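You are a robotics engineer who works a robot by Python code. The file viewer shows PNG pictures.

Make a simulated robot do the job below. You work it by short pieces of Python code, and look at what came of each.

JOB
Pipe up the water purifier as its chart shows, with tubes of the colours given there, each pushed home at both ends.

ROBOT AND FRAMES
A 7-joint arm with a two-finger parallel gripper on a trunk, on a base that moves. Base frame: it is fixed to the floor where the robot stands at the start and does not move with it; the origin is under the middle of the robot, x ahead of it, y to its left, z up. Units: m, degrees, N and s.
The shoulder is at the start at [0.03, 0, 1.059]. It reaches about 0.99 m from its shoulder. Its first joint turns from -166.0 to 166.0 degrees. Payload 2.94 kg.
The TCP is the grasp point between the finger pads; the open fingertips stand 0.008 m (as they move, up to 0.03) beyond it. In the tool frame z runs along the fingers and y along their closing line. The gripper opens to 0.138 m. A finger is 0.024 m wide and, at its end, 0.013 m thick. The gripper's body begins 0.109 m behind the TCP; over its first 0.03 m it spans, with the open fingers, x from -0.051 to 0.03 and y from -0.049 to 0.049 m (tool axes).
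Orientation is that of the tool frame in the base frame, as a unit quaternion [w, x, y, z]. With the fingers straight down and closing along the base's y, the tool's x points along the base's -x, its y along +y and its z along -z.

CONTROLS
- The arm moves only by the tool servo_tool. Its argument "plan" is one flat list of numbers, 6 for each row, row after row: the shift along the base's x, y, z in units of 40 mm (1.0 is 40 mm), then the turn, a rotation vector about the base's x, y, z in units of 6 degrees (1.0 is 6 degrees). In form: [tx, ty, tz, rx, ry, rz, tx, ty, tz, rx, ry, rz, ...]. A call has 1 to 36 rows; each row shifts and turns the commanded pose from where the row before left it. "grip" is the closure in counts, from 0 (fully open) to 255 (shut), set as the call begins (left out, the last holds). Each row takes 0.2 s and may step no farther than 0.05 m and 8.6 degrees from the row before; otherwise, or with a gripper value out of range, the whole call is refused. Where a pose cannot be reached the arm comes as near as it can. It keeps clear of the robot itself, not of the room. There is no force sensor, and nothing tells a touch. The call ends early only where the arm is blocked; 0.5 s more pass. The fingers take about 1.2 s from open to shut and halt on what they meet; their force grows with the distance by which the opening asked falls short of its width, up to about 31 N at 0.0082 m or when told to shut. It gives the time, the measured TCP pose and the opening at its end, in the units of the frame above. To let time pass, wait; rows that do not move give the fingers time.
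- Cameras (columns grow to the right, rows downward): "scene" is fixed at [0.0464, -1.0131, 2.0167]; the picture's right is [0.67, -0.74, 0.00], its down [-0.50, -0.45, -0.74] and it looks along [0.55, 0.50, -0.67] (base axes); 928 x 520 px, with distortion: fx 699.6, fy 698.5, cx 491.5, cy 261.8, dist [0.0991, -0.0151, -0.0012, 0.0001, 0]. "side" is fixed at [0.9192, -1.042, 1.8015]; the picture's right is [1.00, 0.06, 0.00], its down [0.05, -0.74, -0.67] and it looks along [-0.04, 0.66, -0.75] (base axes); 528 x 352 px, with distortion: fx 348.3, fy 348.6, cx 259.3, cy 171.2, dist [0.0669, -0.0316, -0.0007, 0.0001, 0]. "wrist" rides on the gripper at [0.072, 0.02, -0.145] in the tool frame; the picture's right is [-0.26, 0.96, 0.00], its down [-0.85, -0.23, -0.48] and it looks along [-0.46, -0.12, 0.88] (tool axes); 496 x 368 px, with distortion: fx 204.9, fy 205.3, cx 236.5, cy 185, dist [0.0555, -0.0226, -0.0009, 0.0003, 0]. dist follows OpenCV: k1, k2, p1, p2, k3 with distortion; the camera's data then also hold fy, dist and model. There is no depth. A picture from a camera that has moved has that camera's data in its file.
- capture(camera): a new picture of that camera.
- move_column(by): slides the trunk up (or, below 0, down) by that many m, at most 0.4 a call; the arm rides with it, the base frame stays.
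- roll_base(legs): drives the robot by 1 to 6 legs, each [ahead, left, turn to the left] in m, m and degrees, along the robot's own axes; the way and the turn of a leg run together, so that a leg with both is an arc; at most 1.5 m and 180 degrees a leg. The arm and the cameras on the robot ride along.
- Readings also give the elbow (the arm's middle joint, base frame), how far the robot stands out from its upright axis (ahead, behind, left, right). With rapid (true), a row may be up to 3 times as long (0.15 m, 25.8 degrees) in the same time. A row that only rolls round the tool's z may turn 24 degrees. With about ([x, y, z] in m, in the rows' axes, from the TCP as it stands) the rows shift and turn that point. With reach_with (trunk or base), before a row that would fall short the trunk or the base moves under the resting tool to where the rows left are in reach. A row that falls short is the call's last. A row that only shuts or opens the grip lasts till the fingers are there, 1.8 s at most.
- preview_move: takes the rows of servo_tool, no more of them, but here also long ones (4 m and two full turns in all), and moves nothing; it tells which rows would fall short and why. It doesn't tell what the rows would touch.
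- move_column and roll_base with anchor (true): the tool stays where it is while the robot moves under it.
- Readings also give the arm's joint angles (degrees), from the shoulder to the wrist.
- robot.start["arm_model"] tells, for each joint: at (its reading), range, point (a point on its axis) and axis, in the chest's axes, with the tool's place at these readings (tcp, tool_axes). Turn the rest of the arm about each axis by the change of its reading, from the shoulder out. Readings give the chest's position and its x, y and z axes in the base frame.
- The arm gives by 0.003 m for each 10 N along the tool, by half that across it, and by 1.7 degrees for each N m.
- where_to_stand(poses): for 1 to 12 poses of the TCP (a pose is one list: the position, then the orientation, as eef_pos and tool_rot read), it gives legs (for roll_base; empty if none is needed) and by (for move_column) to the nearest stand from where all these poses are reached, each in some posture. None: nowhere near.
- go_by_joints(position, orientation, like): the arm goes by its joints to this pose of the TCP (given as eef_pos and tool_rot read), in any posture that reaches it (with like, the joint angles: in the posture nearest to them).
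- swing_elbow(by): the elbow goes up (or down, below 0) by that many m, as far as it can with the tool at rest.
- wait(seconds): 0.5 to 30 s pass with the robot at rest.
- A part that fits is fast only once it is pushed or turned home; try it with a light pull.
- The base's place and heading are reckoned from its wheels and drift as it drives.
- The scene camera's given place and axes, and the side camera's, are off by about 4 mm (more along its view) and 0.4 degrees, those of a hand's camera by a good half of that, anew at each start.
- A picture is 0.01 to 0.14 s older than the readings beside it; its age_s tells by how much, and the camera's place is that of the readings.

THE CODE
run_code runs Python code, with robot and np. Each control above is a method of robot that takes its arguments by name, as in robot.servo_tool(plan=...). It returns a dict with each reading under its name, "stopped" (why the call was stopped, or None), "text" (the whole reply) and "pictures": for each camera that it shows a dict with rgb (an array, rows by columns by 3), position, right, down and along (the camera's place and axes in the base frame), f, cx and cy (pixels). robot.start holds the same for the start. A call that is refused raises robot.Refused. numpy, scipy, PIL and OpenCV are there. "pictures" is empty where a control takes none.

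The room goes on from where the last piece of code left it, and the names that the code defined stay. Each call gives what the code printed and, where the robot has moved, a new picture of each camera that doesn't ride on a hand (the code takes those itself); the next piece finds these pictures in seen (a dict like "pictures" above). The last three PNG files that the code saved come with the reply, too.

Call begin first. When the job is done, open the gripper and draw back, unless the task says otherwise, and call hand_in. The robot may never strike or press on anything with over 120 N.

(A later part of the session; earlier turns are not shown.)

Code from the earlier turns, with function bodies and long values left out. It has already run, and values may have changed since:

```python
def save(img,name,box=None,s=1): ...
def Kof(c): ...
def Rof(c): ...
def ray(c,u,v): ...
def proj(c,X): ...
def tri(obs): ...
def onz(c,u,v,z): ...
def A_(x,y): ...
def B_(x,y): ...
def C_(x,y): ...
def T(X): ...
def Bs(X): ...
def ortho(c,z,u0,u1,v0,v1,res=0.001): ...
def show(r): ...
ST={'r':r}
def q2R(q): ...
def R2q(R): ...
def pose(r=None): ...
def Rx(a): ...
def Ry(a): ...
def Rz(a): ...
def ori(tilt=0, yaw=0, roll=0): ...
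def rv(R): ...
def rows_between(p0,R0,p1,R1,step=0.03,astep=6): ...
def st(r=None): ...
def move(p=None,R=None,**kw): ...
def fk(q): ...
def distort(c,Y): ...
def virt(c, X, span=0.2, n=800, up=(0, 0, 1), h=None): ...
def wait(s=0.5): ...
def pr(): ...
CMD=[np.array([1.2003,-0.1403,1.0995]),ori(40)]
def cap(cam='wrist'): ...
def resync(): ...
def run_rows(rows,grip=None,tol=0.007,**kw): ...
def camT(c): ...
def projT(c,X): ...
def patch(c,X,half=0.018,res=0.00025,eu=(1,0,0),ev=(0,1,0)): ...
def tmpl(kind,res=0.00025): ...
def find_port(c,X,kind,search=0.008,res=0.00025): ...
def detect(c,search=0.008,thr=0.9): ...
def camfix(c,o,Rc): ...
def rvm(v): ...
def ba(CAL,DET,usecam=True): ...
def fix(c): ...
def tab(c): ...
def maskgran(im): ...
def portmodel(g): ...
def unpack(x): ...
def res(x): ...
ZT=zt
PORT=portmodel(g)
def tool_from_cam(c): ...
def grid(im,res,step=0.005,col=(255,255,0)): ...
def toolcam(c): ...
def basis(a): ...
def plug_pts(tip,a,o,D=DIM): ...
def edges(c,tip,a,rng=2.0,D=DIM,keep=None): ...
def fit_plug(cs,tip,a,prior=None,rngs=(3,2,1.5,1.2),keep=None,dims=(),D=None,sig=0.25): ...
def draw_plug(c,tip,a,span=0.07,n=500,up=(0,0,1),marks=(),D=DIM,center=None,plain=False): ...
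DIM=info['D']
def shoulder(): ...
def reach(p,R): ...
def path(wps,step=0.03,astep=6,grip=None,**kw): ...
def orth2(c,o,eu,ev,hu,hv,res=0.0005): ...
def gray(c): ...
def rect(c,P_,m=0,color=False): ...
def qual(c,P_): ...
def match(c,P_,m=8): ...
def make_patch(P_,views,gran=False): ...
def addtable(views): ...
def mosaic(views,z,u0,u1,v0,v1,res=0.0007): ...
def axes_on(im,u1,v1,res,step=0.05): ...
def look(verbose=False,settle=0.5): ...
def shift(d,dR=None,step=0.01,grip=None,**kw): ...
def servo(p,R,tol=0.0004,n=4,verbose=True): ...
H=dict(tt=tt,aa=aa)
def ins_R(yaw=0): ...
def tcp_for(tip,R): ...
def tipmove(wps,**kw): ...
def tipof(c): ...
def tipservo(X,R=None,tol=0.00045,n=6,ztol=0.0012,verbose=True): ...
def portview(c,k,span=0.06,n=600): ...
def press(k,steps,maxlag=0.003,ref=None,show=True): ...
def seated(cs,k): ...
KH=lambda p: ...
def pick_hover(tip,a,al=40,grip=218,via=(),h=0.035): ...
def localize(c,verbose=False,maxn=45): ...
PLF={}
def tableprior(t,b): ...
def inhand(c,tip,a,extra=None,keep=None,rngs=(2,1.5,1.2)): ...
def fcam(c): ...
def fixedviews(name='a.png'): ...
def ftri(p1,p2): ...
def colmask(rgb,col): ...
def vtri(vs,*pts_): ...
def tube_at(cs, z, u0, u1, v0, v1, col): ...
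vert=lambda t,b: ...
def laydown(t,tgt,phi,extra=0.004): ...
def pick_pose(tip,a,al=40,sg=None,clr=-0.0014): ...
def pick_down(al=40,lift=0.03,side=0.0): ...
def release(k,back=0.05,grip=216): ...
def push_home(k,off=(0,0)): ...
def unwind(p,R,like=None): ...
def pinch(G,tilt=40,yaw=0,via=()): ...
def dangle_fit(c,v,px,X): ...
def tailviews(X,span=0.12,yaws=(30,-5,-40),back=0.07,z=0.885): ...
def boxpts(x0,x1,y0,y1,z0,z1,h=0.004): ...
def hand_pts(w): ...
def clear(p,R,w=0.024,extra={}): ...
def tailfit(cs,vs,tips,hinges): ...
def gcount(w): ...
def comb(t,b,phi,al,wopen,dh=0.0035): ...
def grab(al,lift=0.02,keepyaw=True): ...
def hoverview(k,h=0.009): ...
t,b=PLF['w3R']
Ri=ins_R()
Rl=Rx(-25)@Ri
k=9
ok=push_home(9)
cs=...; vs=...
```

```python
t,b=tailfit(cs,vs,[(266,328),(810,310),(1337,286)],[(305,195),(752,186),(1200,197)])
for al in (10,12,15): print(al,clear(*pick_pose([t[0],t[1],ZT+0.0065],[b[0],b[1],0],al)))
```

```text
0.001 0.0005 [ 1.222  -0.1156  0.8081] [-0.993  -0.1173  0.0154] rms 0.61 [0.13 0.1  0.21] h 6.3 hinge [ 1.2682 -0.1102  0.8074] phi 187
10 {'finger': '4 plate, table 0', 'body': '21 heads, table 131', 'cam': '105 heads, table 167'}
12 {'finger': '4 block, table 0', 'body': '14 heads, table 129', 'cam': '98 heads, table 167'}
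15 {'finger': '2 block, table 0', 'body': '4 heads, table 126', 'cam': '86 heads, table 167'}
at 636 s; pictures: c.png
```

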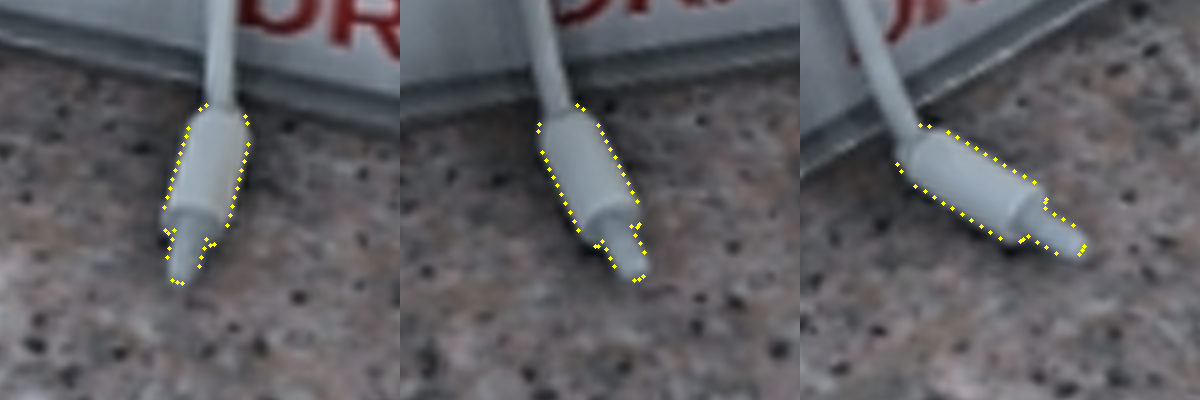

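```python
comb(t,b,181,10,0.03)
assert np.linalg.norm(ST['plug'][0]-t)<0.01
grab(10)
def carry2(k):
    Ri=ins_R();v0=(CMD[0]+CMD[1]@H['tt'])[1];v1=PORT[k][1]
    tipmove([([1.20,v0,0.93],ori(15,0)),([1.27,(v0+v1)/2,1.03],ori(55,0)),([1.34,v1,1.045],Ri),(PORT[k]+[0,0,0.018],Ri)],step=0.02,astep=5)
    hoverview(k)
carry2(6)
```

```text
{'finger': '8 plate, table 4', 'body': '24 heads, table 134', 'cam': '106 heads, table 171'} {'finger': '7 plate, table 0', 'body': '24 heads, table 131', 'cam': '106 heads, table 167'}
at [ 0.4 -0.5  3.2]
plug [ 1.2207 -0.1128  0.8086] [-0.9894 -0.1452  0.0065] rms 0.82
{'finger': '8 plate, table 0', 'body': '25 heads, table 131', 'cam': '107 heads, table 167'}
down [-0.33  0.89 -0.05]
w 0.0125 tt [0.0272 0.0007 0.0272] alpha 9.9 [ 0.9851 -0.0043  0.172 ] rms 0.61 [20] tip beyond fingers 14.9
 tip e [-0.47 -0.21 -9.68] [ 0.04 -0.06  0.  ] n 4 [0.17 0.11 0.1 ]
 tip e [-0.13  0.1  -0.39] [ 0.02 -0.17  0.  ] n 5 [0.12 0.1  0.09]
t 657.5 p [ 1.4051 -0.1336  1.0543] z [ 0.985  0.006 -0.174] y [-0.006  1.     0.003] w 0.0125 q [-28.2, 46.8, -33.5, 108.2, -0.6, -49.0, 24.6] chest z 1.1382
at 658 s; pictures: scene, side, b.png, a.png, c.png
```

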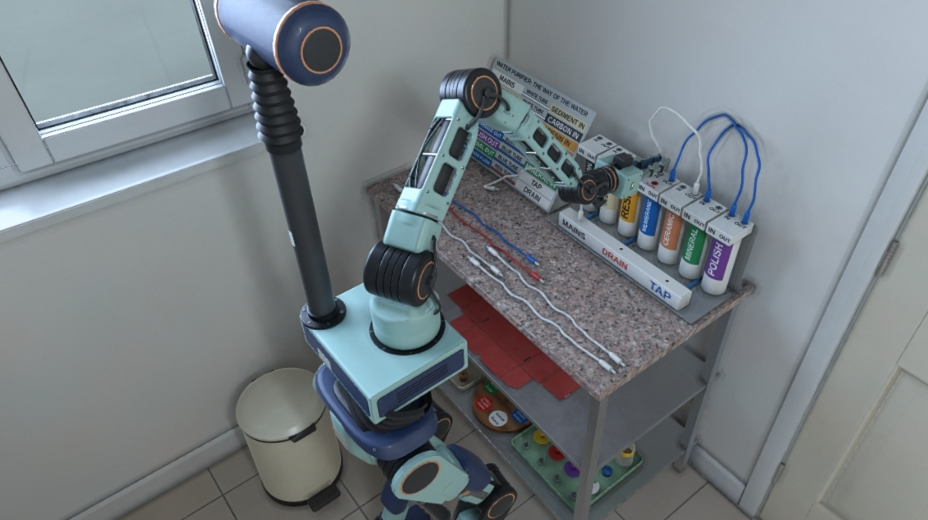

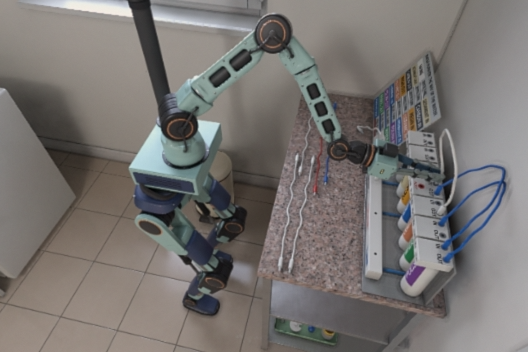

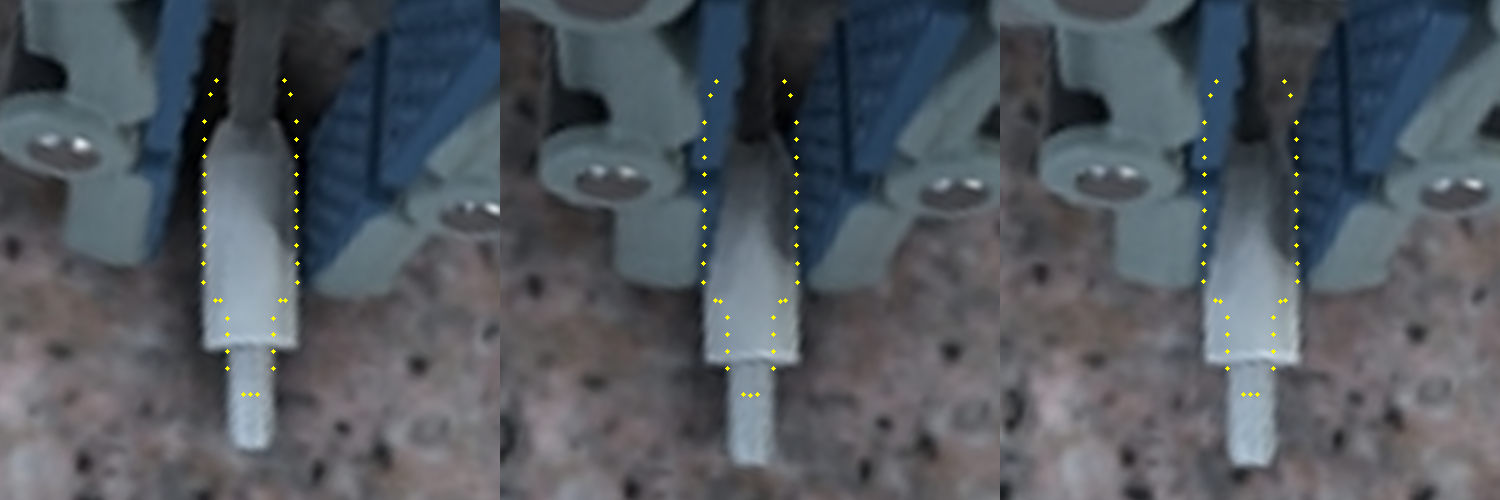

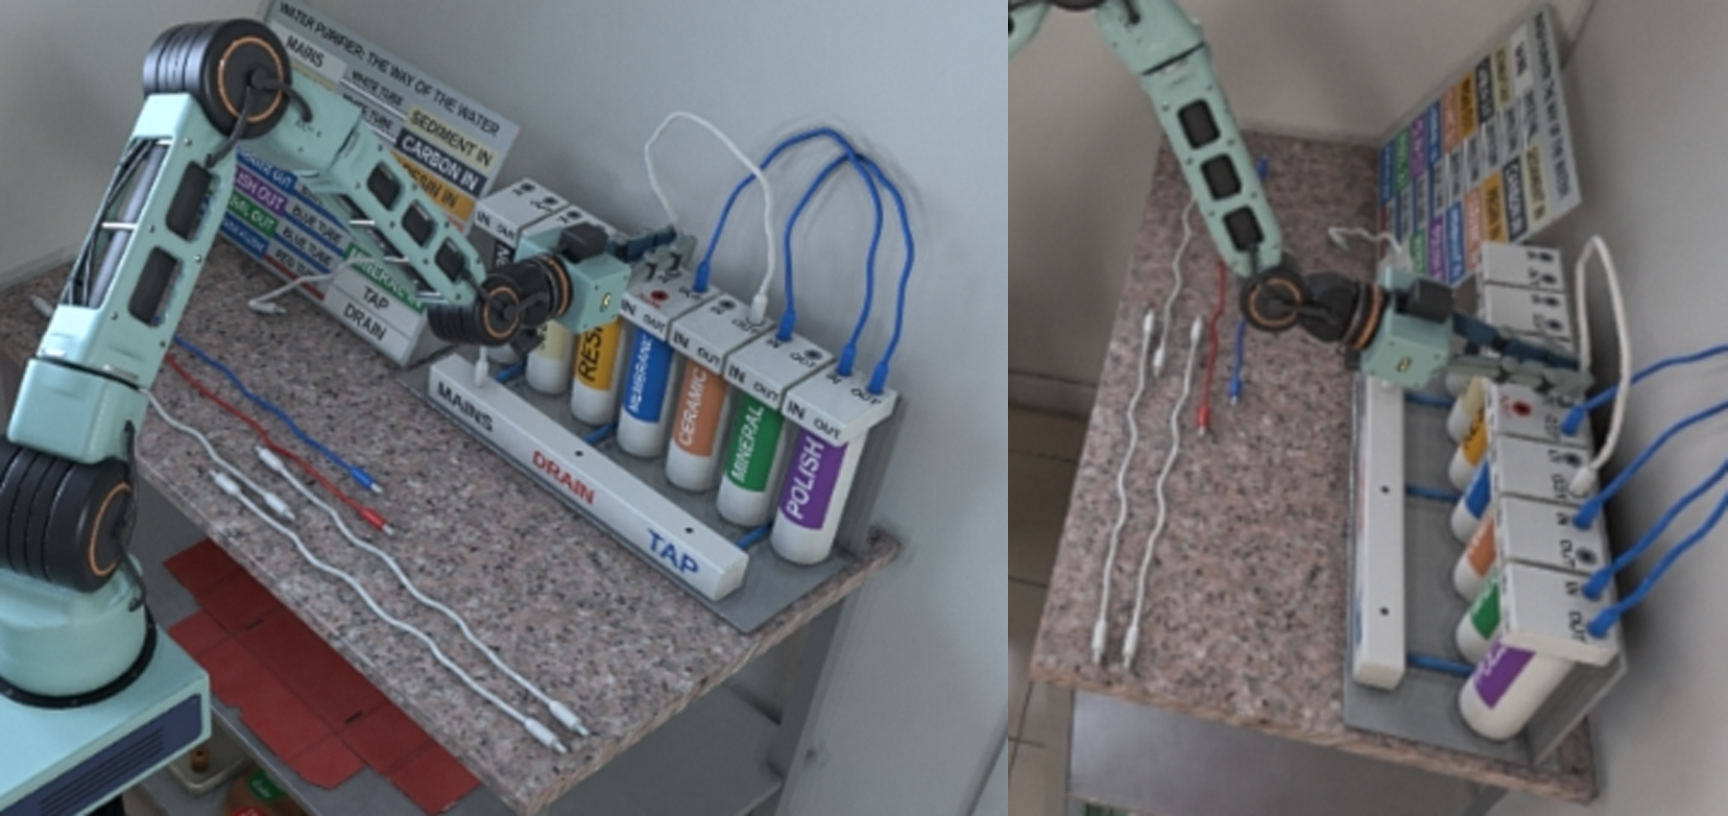

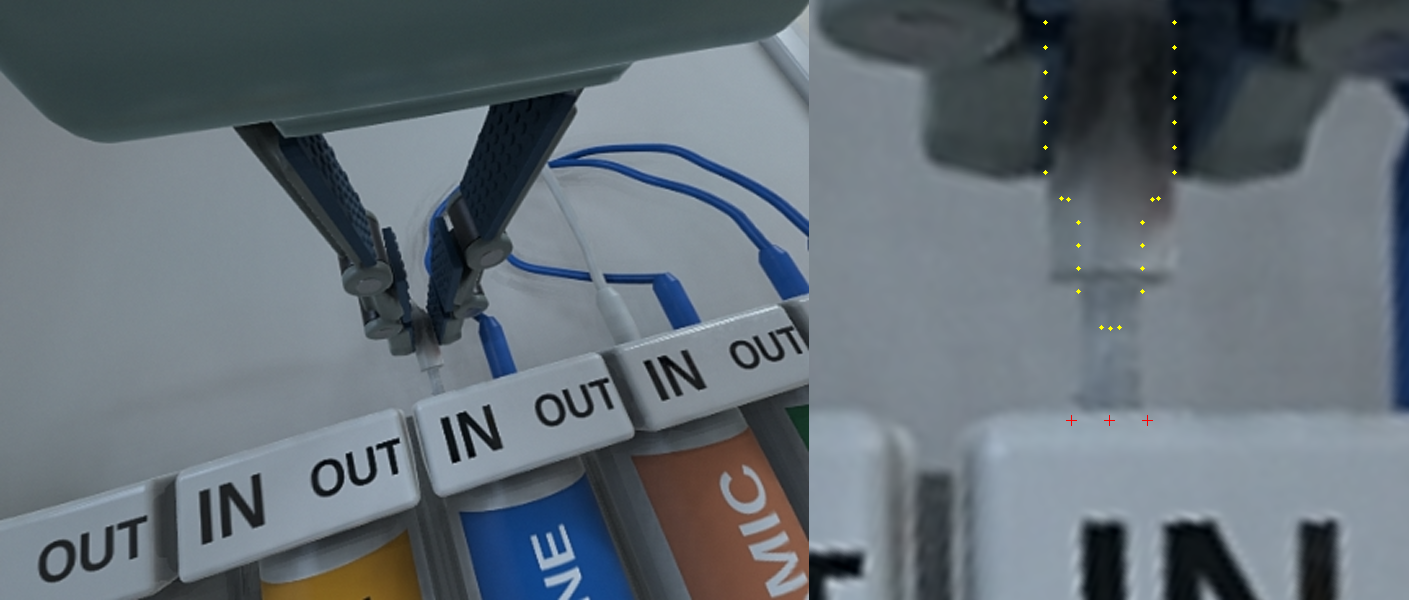

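```python
shift([0,0,0.010])
def edge_score(c,t,b,keep=None):
    ob=edges(c,t,b,1.0,DIM,keep);P_=plug_pts(t,b,camT(c)[0]);px=projT(c,[p[0] for p in P_])
    return sum(w*np.exp(-0.5*(((px[i]-p)@n_)/0.5)**2)*(3 if P_[i][2] in('tip','rim') else 1) for i,p,n_,w in ob)
def fit_multi(c,tip,a,prior,keep=None,shifts=(-0.006,-0.003,0,0.003,0.006,0.009,0.012)):
    res_=[]
    for s_ in shifts:
        t,b,info=fit_plug([c],np.array(tip)+np.array(a)*s_,a,prior=prior,keep=keep,rngs=(3,2,1.2));res_.append((edge_score(c,t,b,keep),s_,t,b,info))
    res_.sort(key=lambda x:-x[0]);print('  scores',[(round(float(r_[0]),1),round(float((r_[2]-tip)@a)*1000,1)) for r_ in res_[:5]])
    return res_[0][2:]
def inhand(c,tip,a,extra=None,keep=None,rngs=None):
    p,R=c['p'],c['R']
    def prior(t,b):
        tt=R.T@(t-p);bb=R.T@b;g_=tt-bb*0.03
        return [(g_[1]-0.0005)/0.0005,bb[1]/0.01]+(extra(t,b) if extra else [])
    t,b,info=fit_multi(c,tip,a,prior,keep)
    return t,b,R.T@(t-p),R.T@b,info
cg=ST['cg'];t0,b0=tipof(cg)
t,b,tt,aa,info=inhand(cg,t0,b0,tableprior,KH);H.update(tt=tt,aa=aa);print(tt,aa,info['rms'],info['n'])
c=look();print((tipof(c)[0]-PORT[6])*1000)
save(np.hstack([draw_plug(cg,t,b,0.07,600,up=-b),portview(c,6)]),'b.png')
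```

```text
scores [(33.5, 9.3), (33.2, 9.3), (32.5, 9.3), (19.4, -5.1), (18.2, -5.1)]
[0.0363 0.0006 0.0289] [0.9849 0.0007 0.1732] 0.5624354011787698 [27]
[-0.3905 -0.2602  9.9127]
at 659 s; pictures: scene, side, b.png
```

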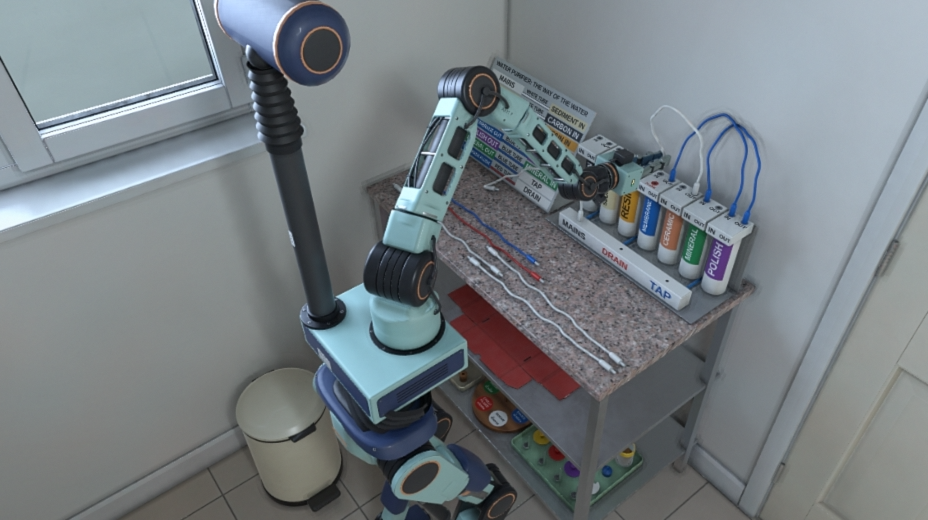

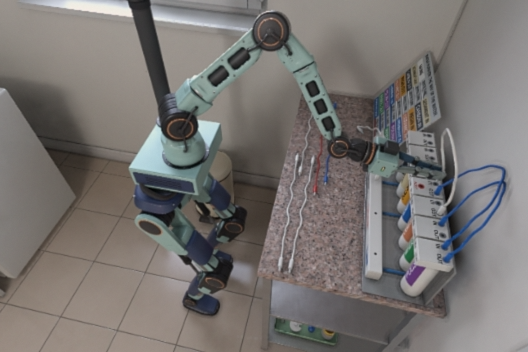

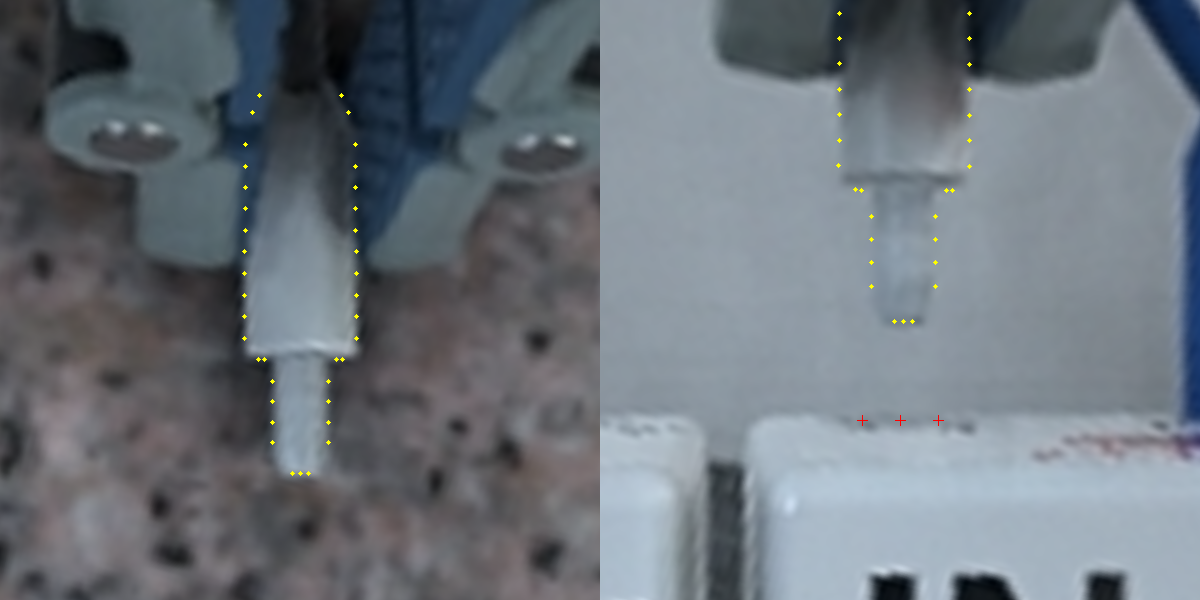

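```python
ok=push_home(6,(-0.0004,0))
if ok:
    release(6);st()
    for k_ in (7,9,10): seated([ST['c']],k_)
    fixedviews()
```

```text
start [-0.41 -0.32  3.  ] n 5 [0.12 0.11 0.09]
 depth/lag: -0.7/-0.3(0.5,-0.6;5) 1.0/0.0(0.4,-0.5;5) 2.3/0.7(0.1,-0.2;5) 3.4/1.6(0.1,-0.2;5) 4.5/2.5(-0.1,-0.2;6) 7.2/1.8(-0.2,-0.2;6) 7.7/3.3(-0.1,-0.2;7) 8.2/4.8(-0.0,-0.1;7) 8.9/6.1(-0.0,-0.1;7) 9.4/7.6(-0.0,-0.1;7) 13.0/6.0(-0.0,-0.2;7) 14.0/7.0(-0.0,-0.1;7) 14.0/9.0(-0.0,-0.1;7) 13.8/0.2(-0.1,-0.1;7) 13.9/-1.7(-0.2,-0.1;7) 13.7/5.1(-0.1,-0.1;7) 13.9/9.0(-0.0,-0.1;7) 13.8/1.0(-0.1,-0.1;7)
home 14.00, under the pull 13.88, at last 13.77, w 0.0125
fix n 17 shift [ 0.05 -0.76  0.6 ] [ 0.07 -0.04 -0.04] rms 0.73 sd [0.1  0.17 0.2 ]
seat 6 [ -0.04  -0.06 -14.66] [0.2 0.1] 0.26
t 681.6 p [ 1.35   -0.1348  1.0801] z [ 0.881  0.007 -0.473] y [-0.007  1.     0.002] w 0.0215 q [-27.0, 28.9, -30.6, 113.0, -19.1, -22.2, 30.3] chest z 1.1386 
seat 7 [  0.08  -0.   -14.25] [-0.3  0.9] 0.23
seat 9 [ -0.06  -0.12 -14.48] [0.2 0.4] 0.26
seat 10 [  0.14   0.05 -14.46] [-0.1  1. ] 0.24
at 682 s; pictures: scene, side, c.png, b.png, a.png
```

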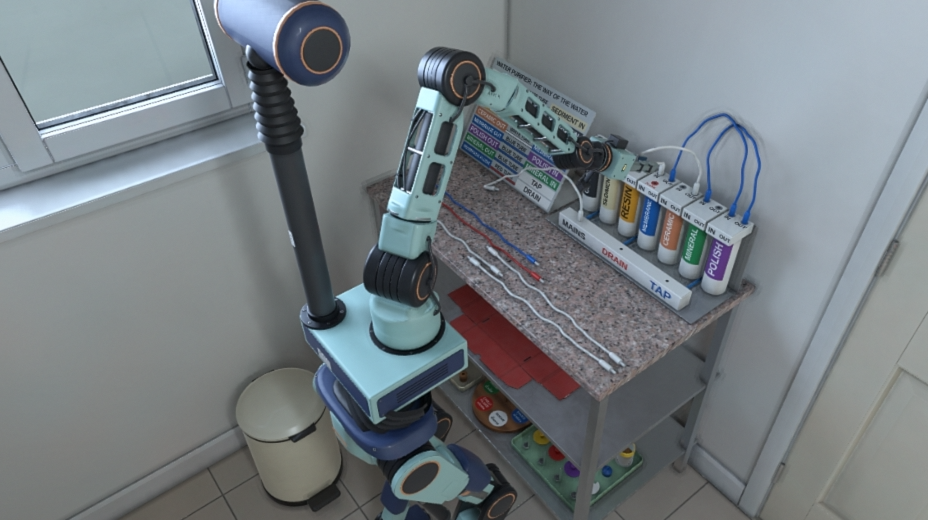

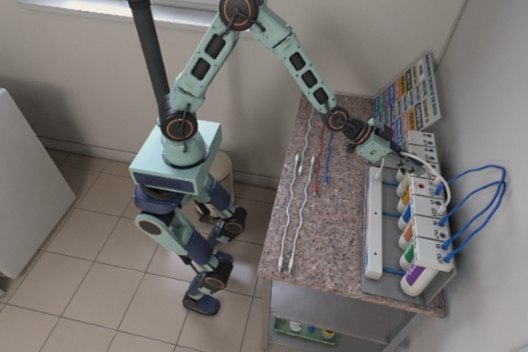

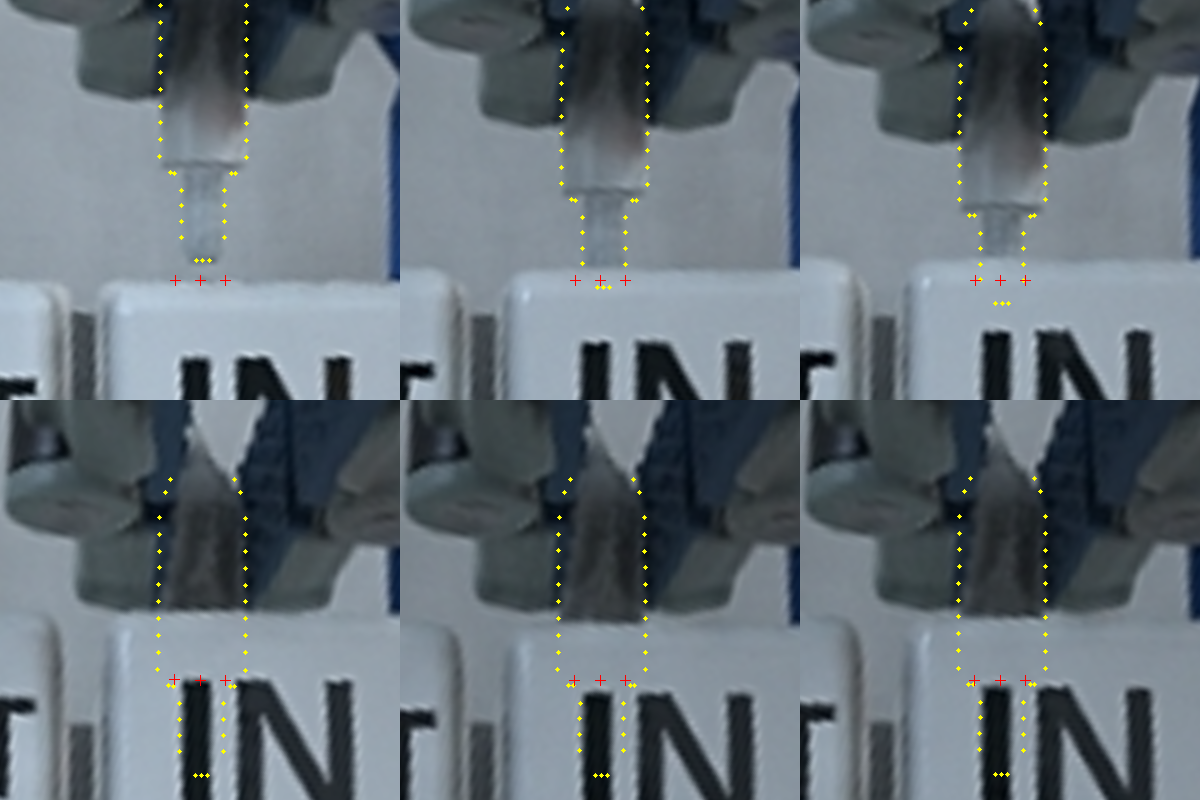

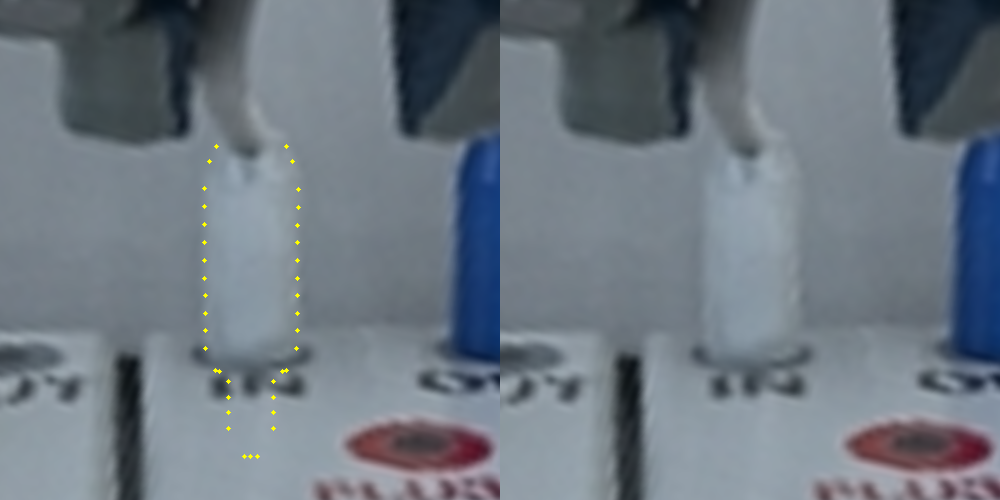

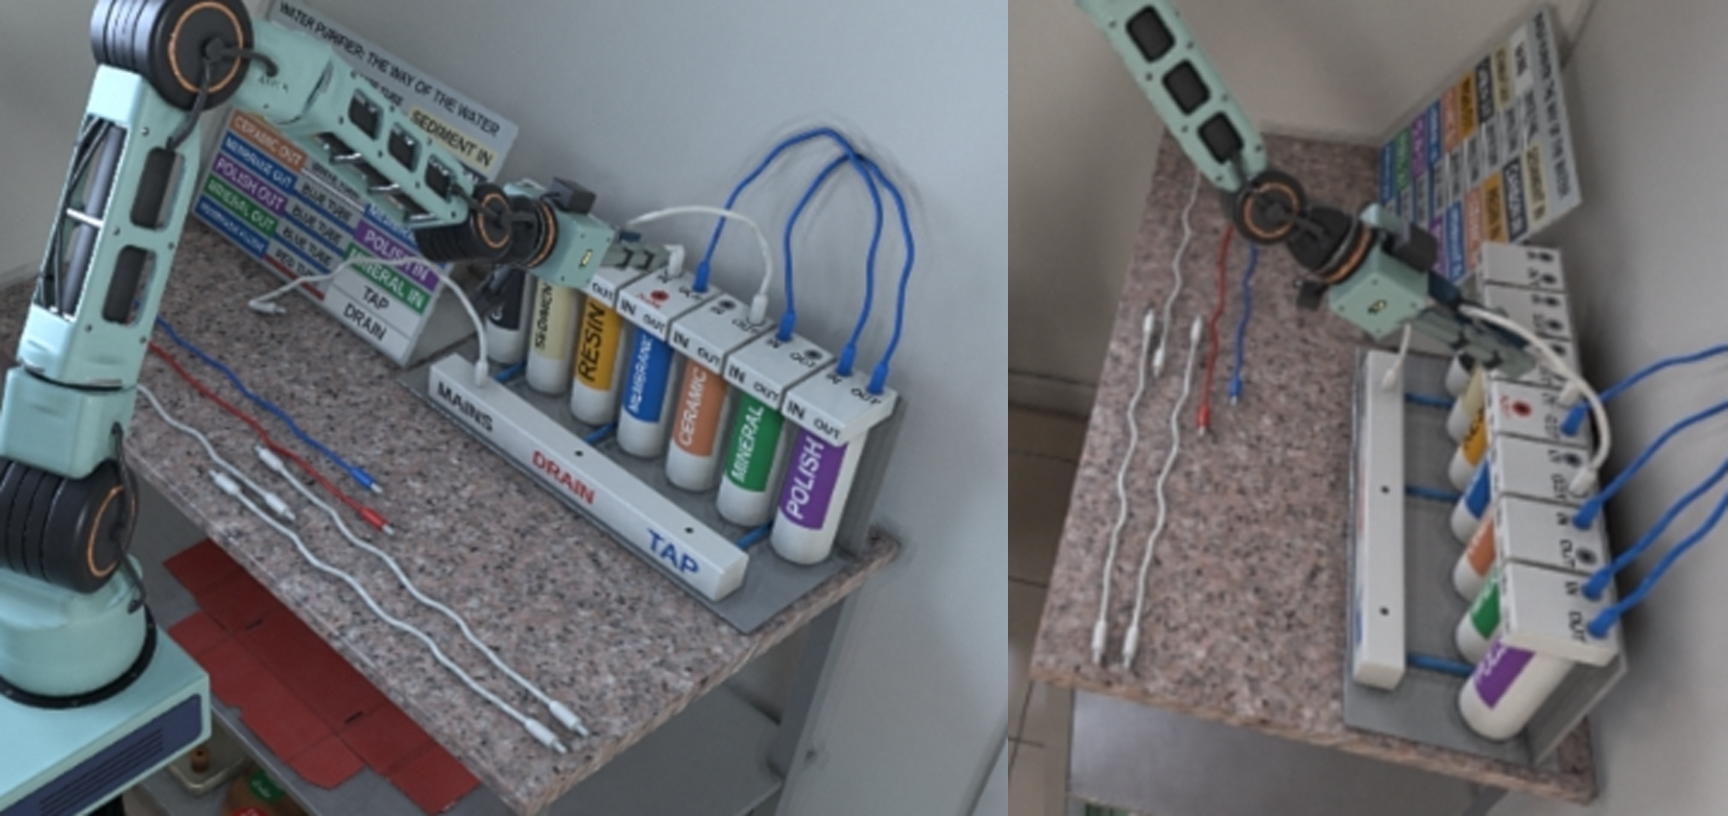

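```python
c=ST['c'];save(c['rgb'][::-1,::-1],'b.png',s=2.5)
s_,d_=ST['fx'];save(np.hstack([virt(s_,[1.38,-0.14,1.07],0.3,700)['rgb'],virt(d_,[1.38,-0.14,1.07],0.3,700)['rgb']]),'a.png')
```

```text
at 682 s; pictures: b.png, a.png
```

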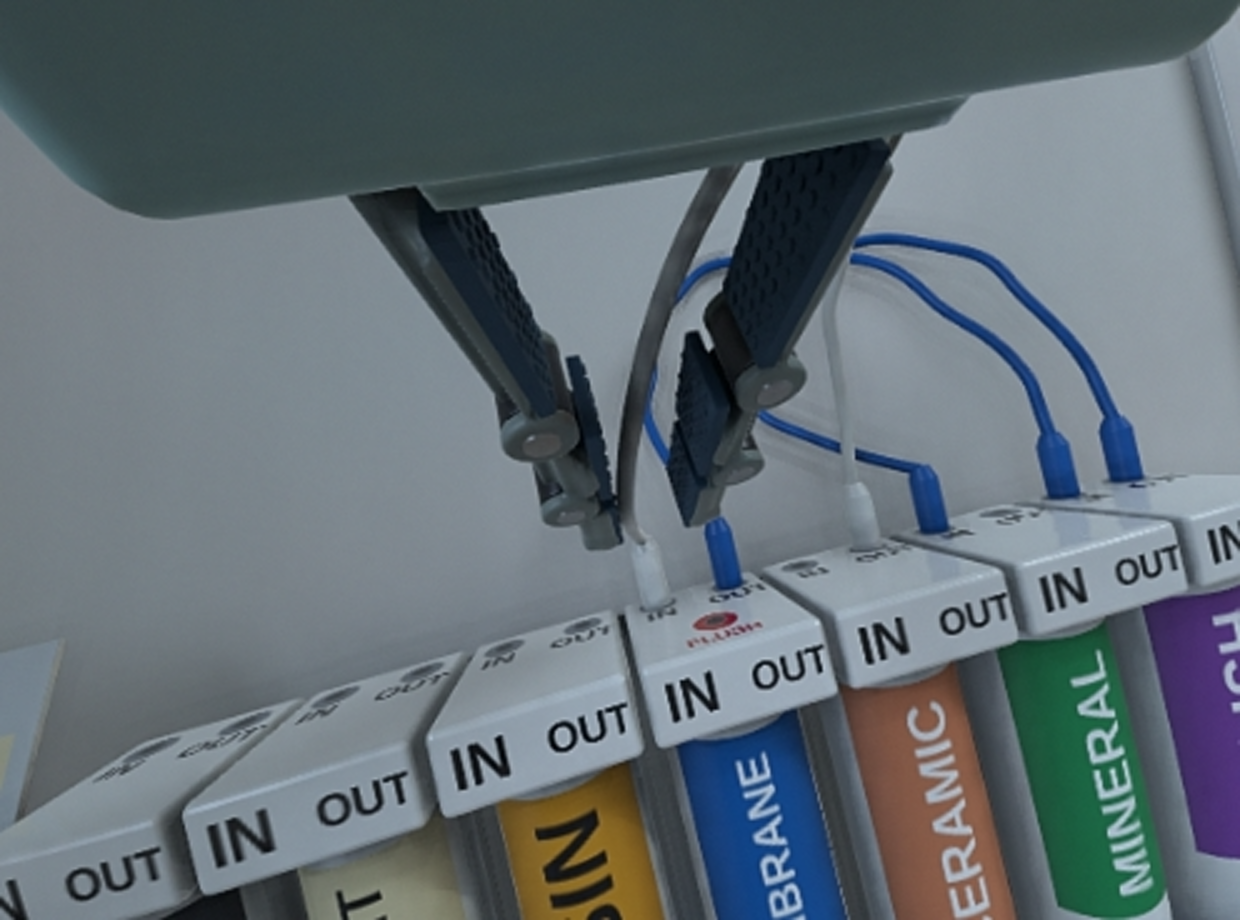

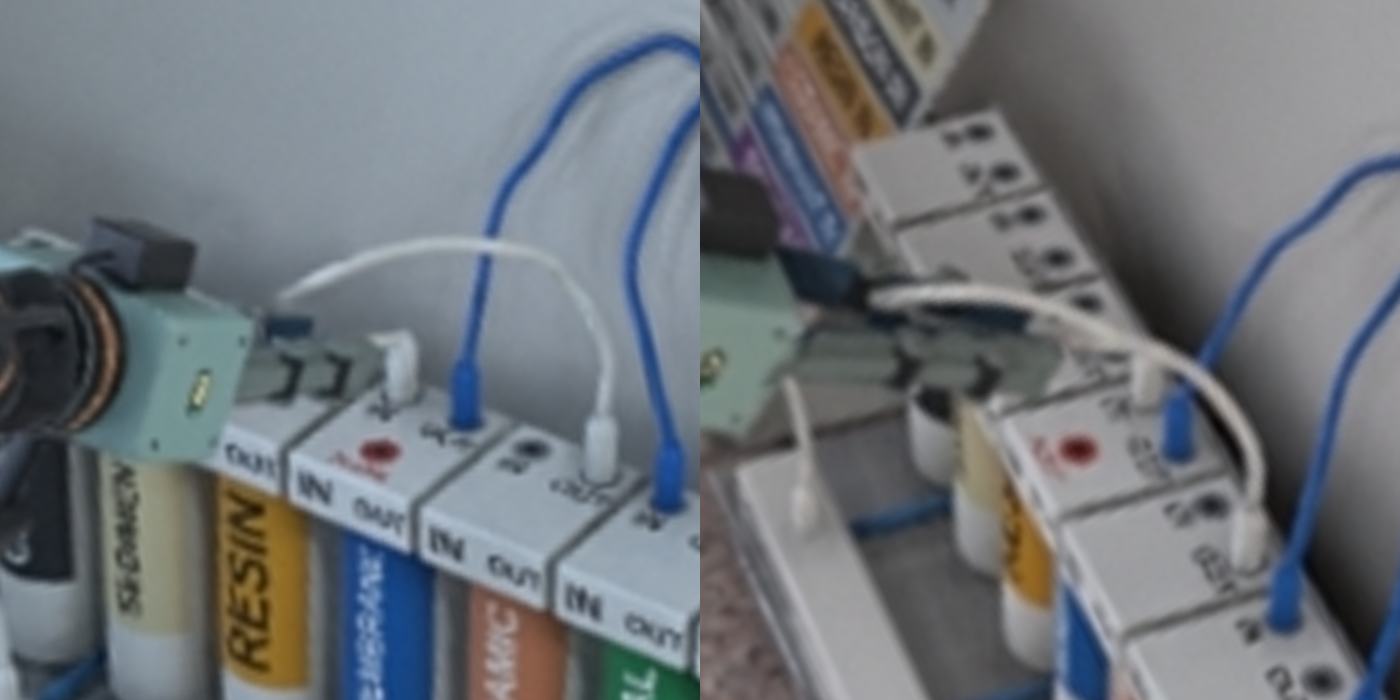

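```python
run_rows([[0]*6],grip=190)
shift([-0.06,0,0.005],step=0.008);shift([-0.07,0,0.0],step=0.008);wait(1.5);c=look(True);st()
fixedviews();save(c['rgb'][::-1,::-1],'b.png',s=2.5)
```

```text
OFF stopped in row 9: the arm was blocked; the commanded pose is now the measured one (array([ 0.0423, -0.0034, -0.0062]), array([2.2534, 2.1253, 2.2029]))
time: 687.4
eef_pos: [1.2244, -0.34, 1.0779]
tool_rot: [0.5, 0.065, 0.863, -0.012]
gripper_width: 0.0375
joint angles: [-32.1, 17.6, -35.5, 129.4, -21.6, -26.8, 28.6]
elbow: [0.7635, -0.2268, 1.4739]
joints allow a turn about the tool's z of: [300.0, -310.0]
trunk travel left (down, up): [-0.359, 0.095]
robot x, y, heading: [0.6051, -0.2581, -8.8]
stands out: [0.659, 0.283, 0.283, 0.283]
chest position: [0.6072, -0.2568, 1.1391]
chest axes: [[0.9881, -0.154, -0.0036], [0.154, 0.9881, 0.0002], [0.0035, -0.0008, 1.0]]
stopped in row 9: the arm was blocked; the commanded pose is now the measured one
Traceback (most recent call last):
  File "code68", line 3, in <module>
    shift([-0.06,0,0.005],step=0.008);shift([-0.07,0,0.0],step=0.008);wait(1.5);c=look(True);st()
                                      ~~~~~^^^^^^^^^^^^^^^^^^^^^^^^^^
  File "code22", line 6, in shift
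    return path([(CMD[0]+np.array(d),CMD[1] if dR is None else dR@CMD[1])],step=step,grip=grip,**kw)
  File "code19", line 12, in path
    return run_rows(rows,grip,**kw)
  File "code9", line 16, in run_rows
    raise RuntimeError('move ended off its aim')
RuntimeError: move ended off its aim
at 687 s; pictures: scene, side
```

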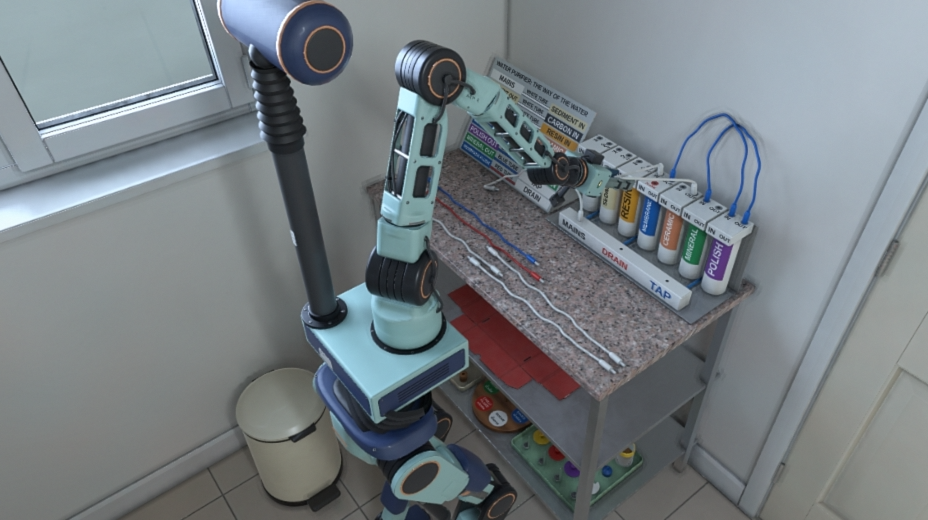

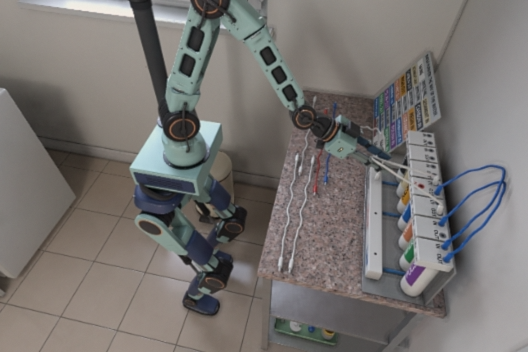

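```python
c0=fix(cap())
shift([0.03,0,0.0],step=0.008,tol=0.02);wait(1);st();print(ST['err']);c=look(True)
fixedviews();save(np.hstack([c0['rgb'][::-1,::-1],c['rgb'][::-1,::-1]]),'b.png',s=1.8)
s_,d_=ST['fx'];save(np.hstack([virt(s_,[1.34,-0.14,1.07],0.3,700)['rgb'],virt(d_,[1.34,-0.14,1.07],0.3,700)['rgb']]),'c.png')
```

```text
t 689.7 p [ 1.2865 -0.1384  1.0797] z [ 0.873  0.035 -0.487] y [-0.019  0.999  0.038] w 0.0373 q [-30.9, 21.1, -34.5, 124.9, -20.4, -26.0, 29.6] chest z 1.1378 
(array([-0.0064, -0.0014,  0.0019]), array([-0.3667, -0.8421, -1.0741]))
fix n 16 shift [0.47 0.61 0.28] [ 0.02 -0.01  0.1 ] rms 0.57 sd [0.12 0.28 0.18]
at 690 s; pictures: scene, side, a.png, b.png, c.png
```

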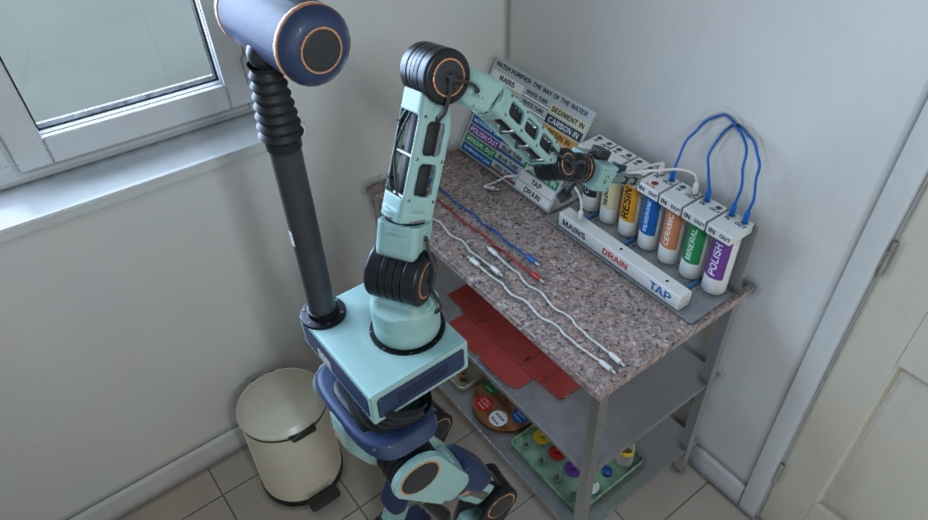

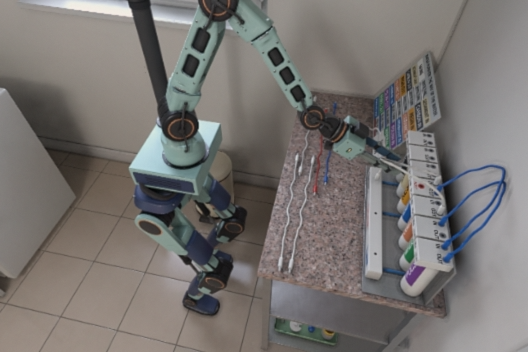

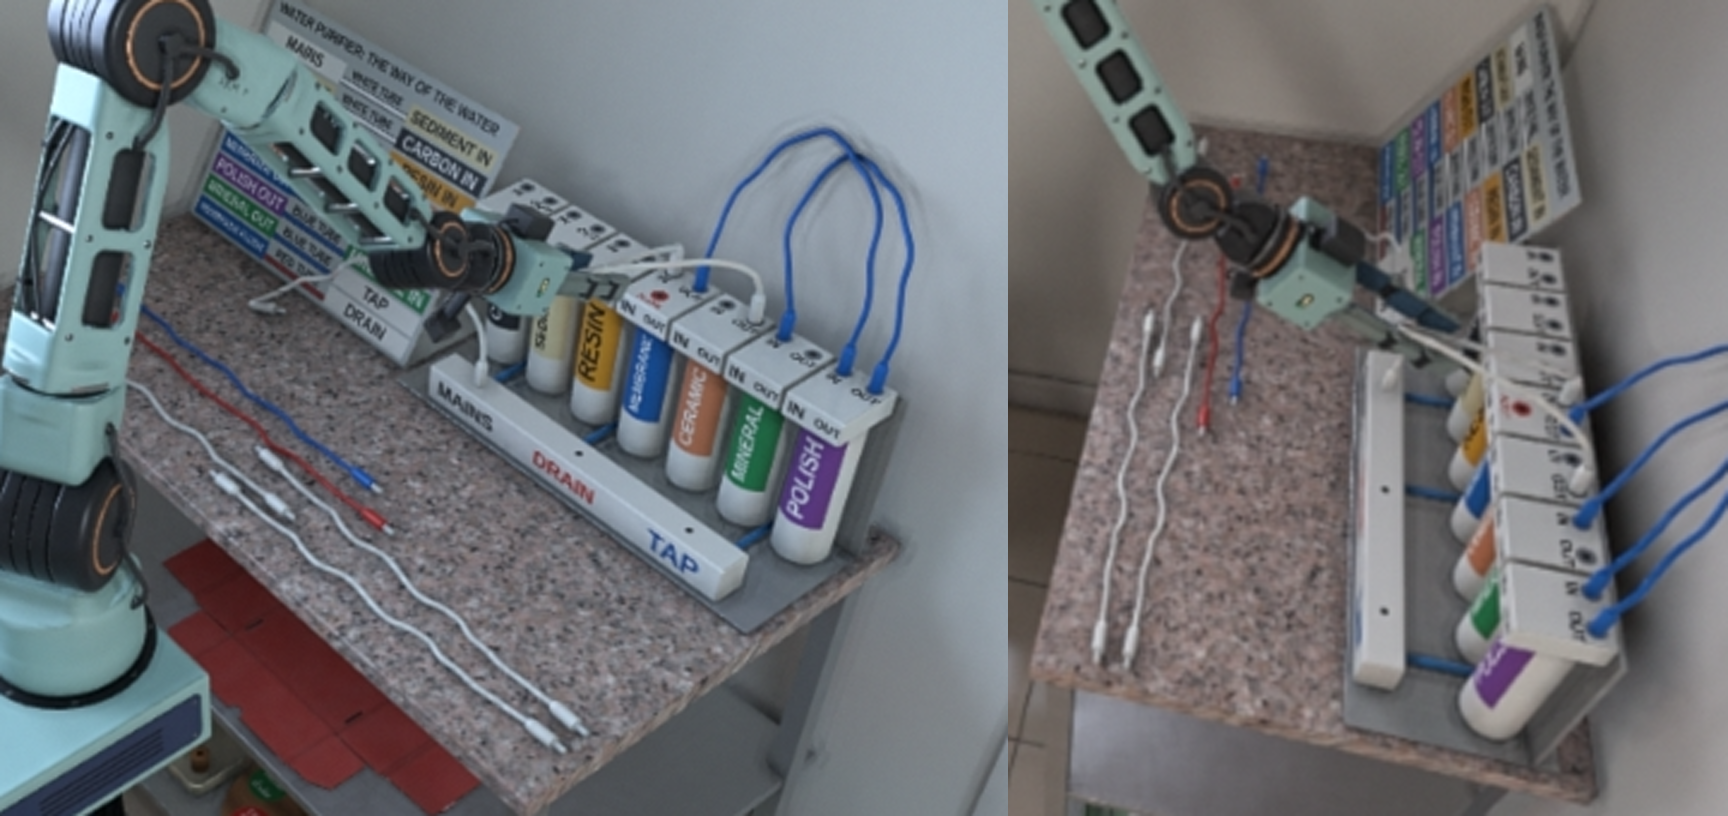

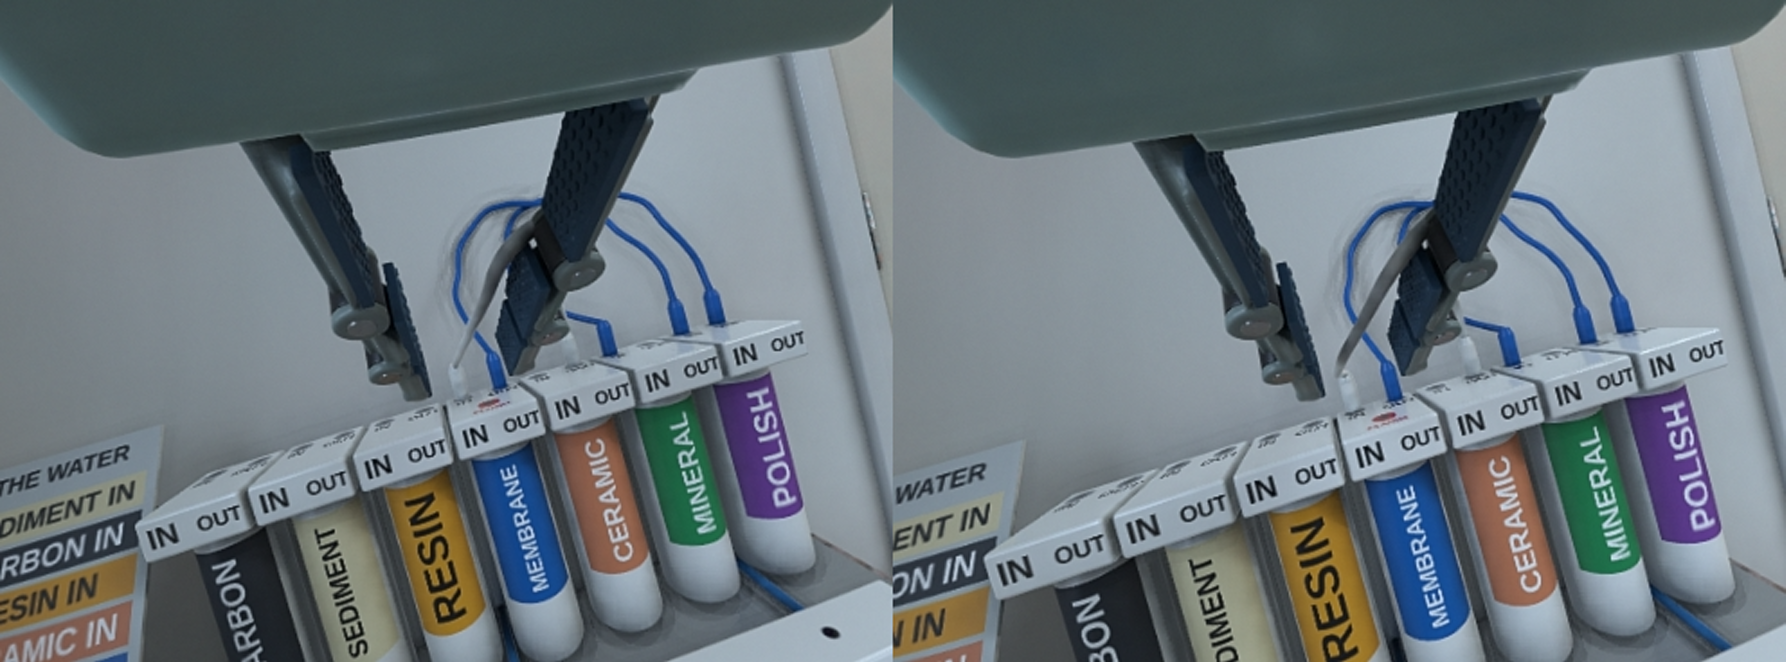

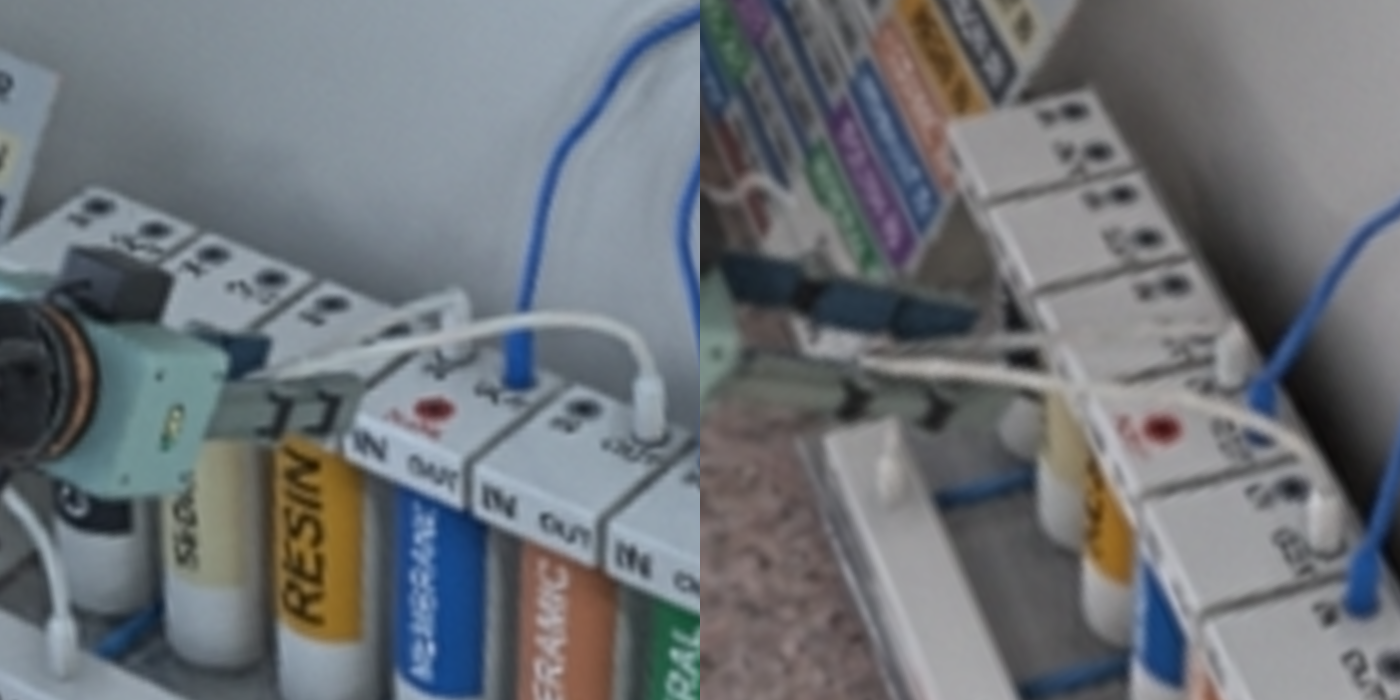

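```python
resync()
shift([0.04,0,0.02],step=0.006,tol=0.008);wait(1);st();print(ST['err']);c=look(True)
s_,d_=fixedviews();save(c['rgb'][::-1,::-1],'b.png',s=2.5)
save(np.hstack([virt(s_,[1.33,-0.14,1.10],0.3,700)['rgb'],virt(d_,[1.33,-0.14,1.10],0.3,700)['rgb']]),'a.png')
```

```text
t 693.3 p [ 1.3248 -0.1383  1.1003] z [ 0.873  0.035 -0.487] y [-0.019  0.999  0.038] w 0.0373 q [-26.2, 22.7, -30.1, 116.8, -25.5, -20.4, 34.5] chest z 1.1378 
(array([-0.0017,  0.0001,  0.0009]), array([ 0.0576,  0.0071, -0.0985]))
fix n 11 shift [0.85 0.16 1.09] [ 0.02 -0.01  0.04] rms 0.60 sd [0.16 0.23 0.18]
at 694 s; pictures: scene, side, b.png, a.png
```

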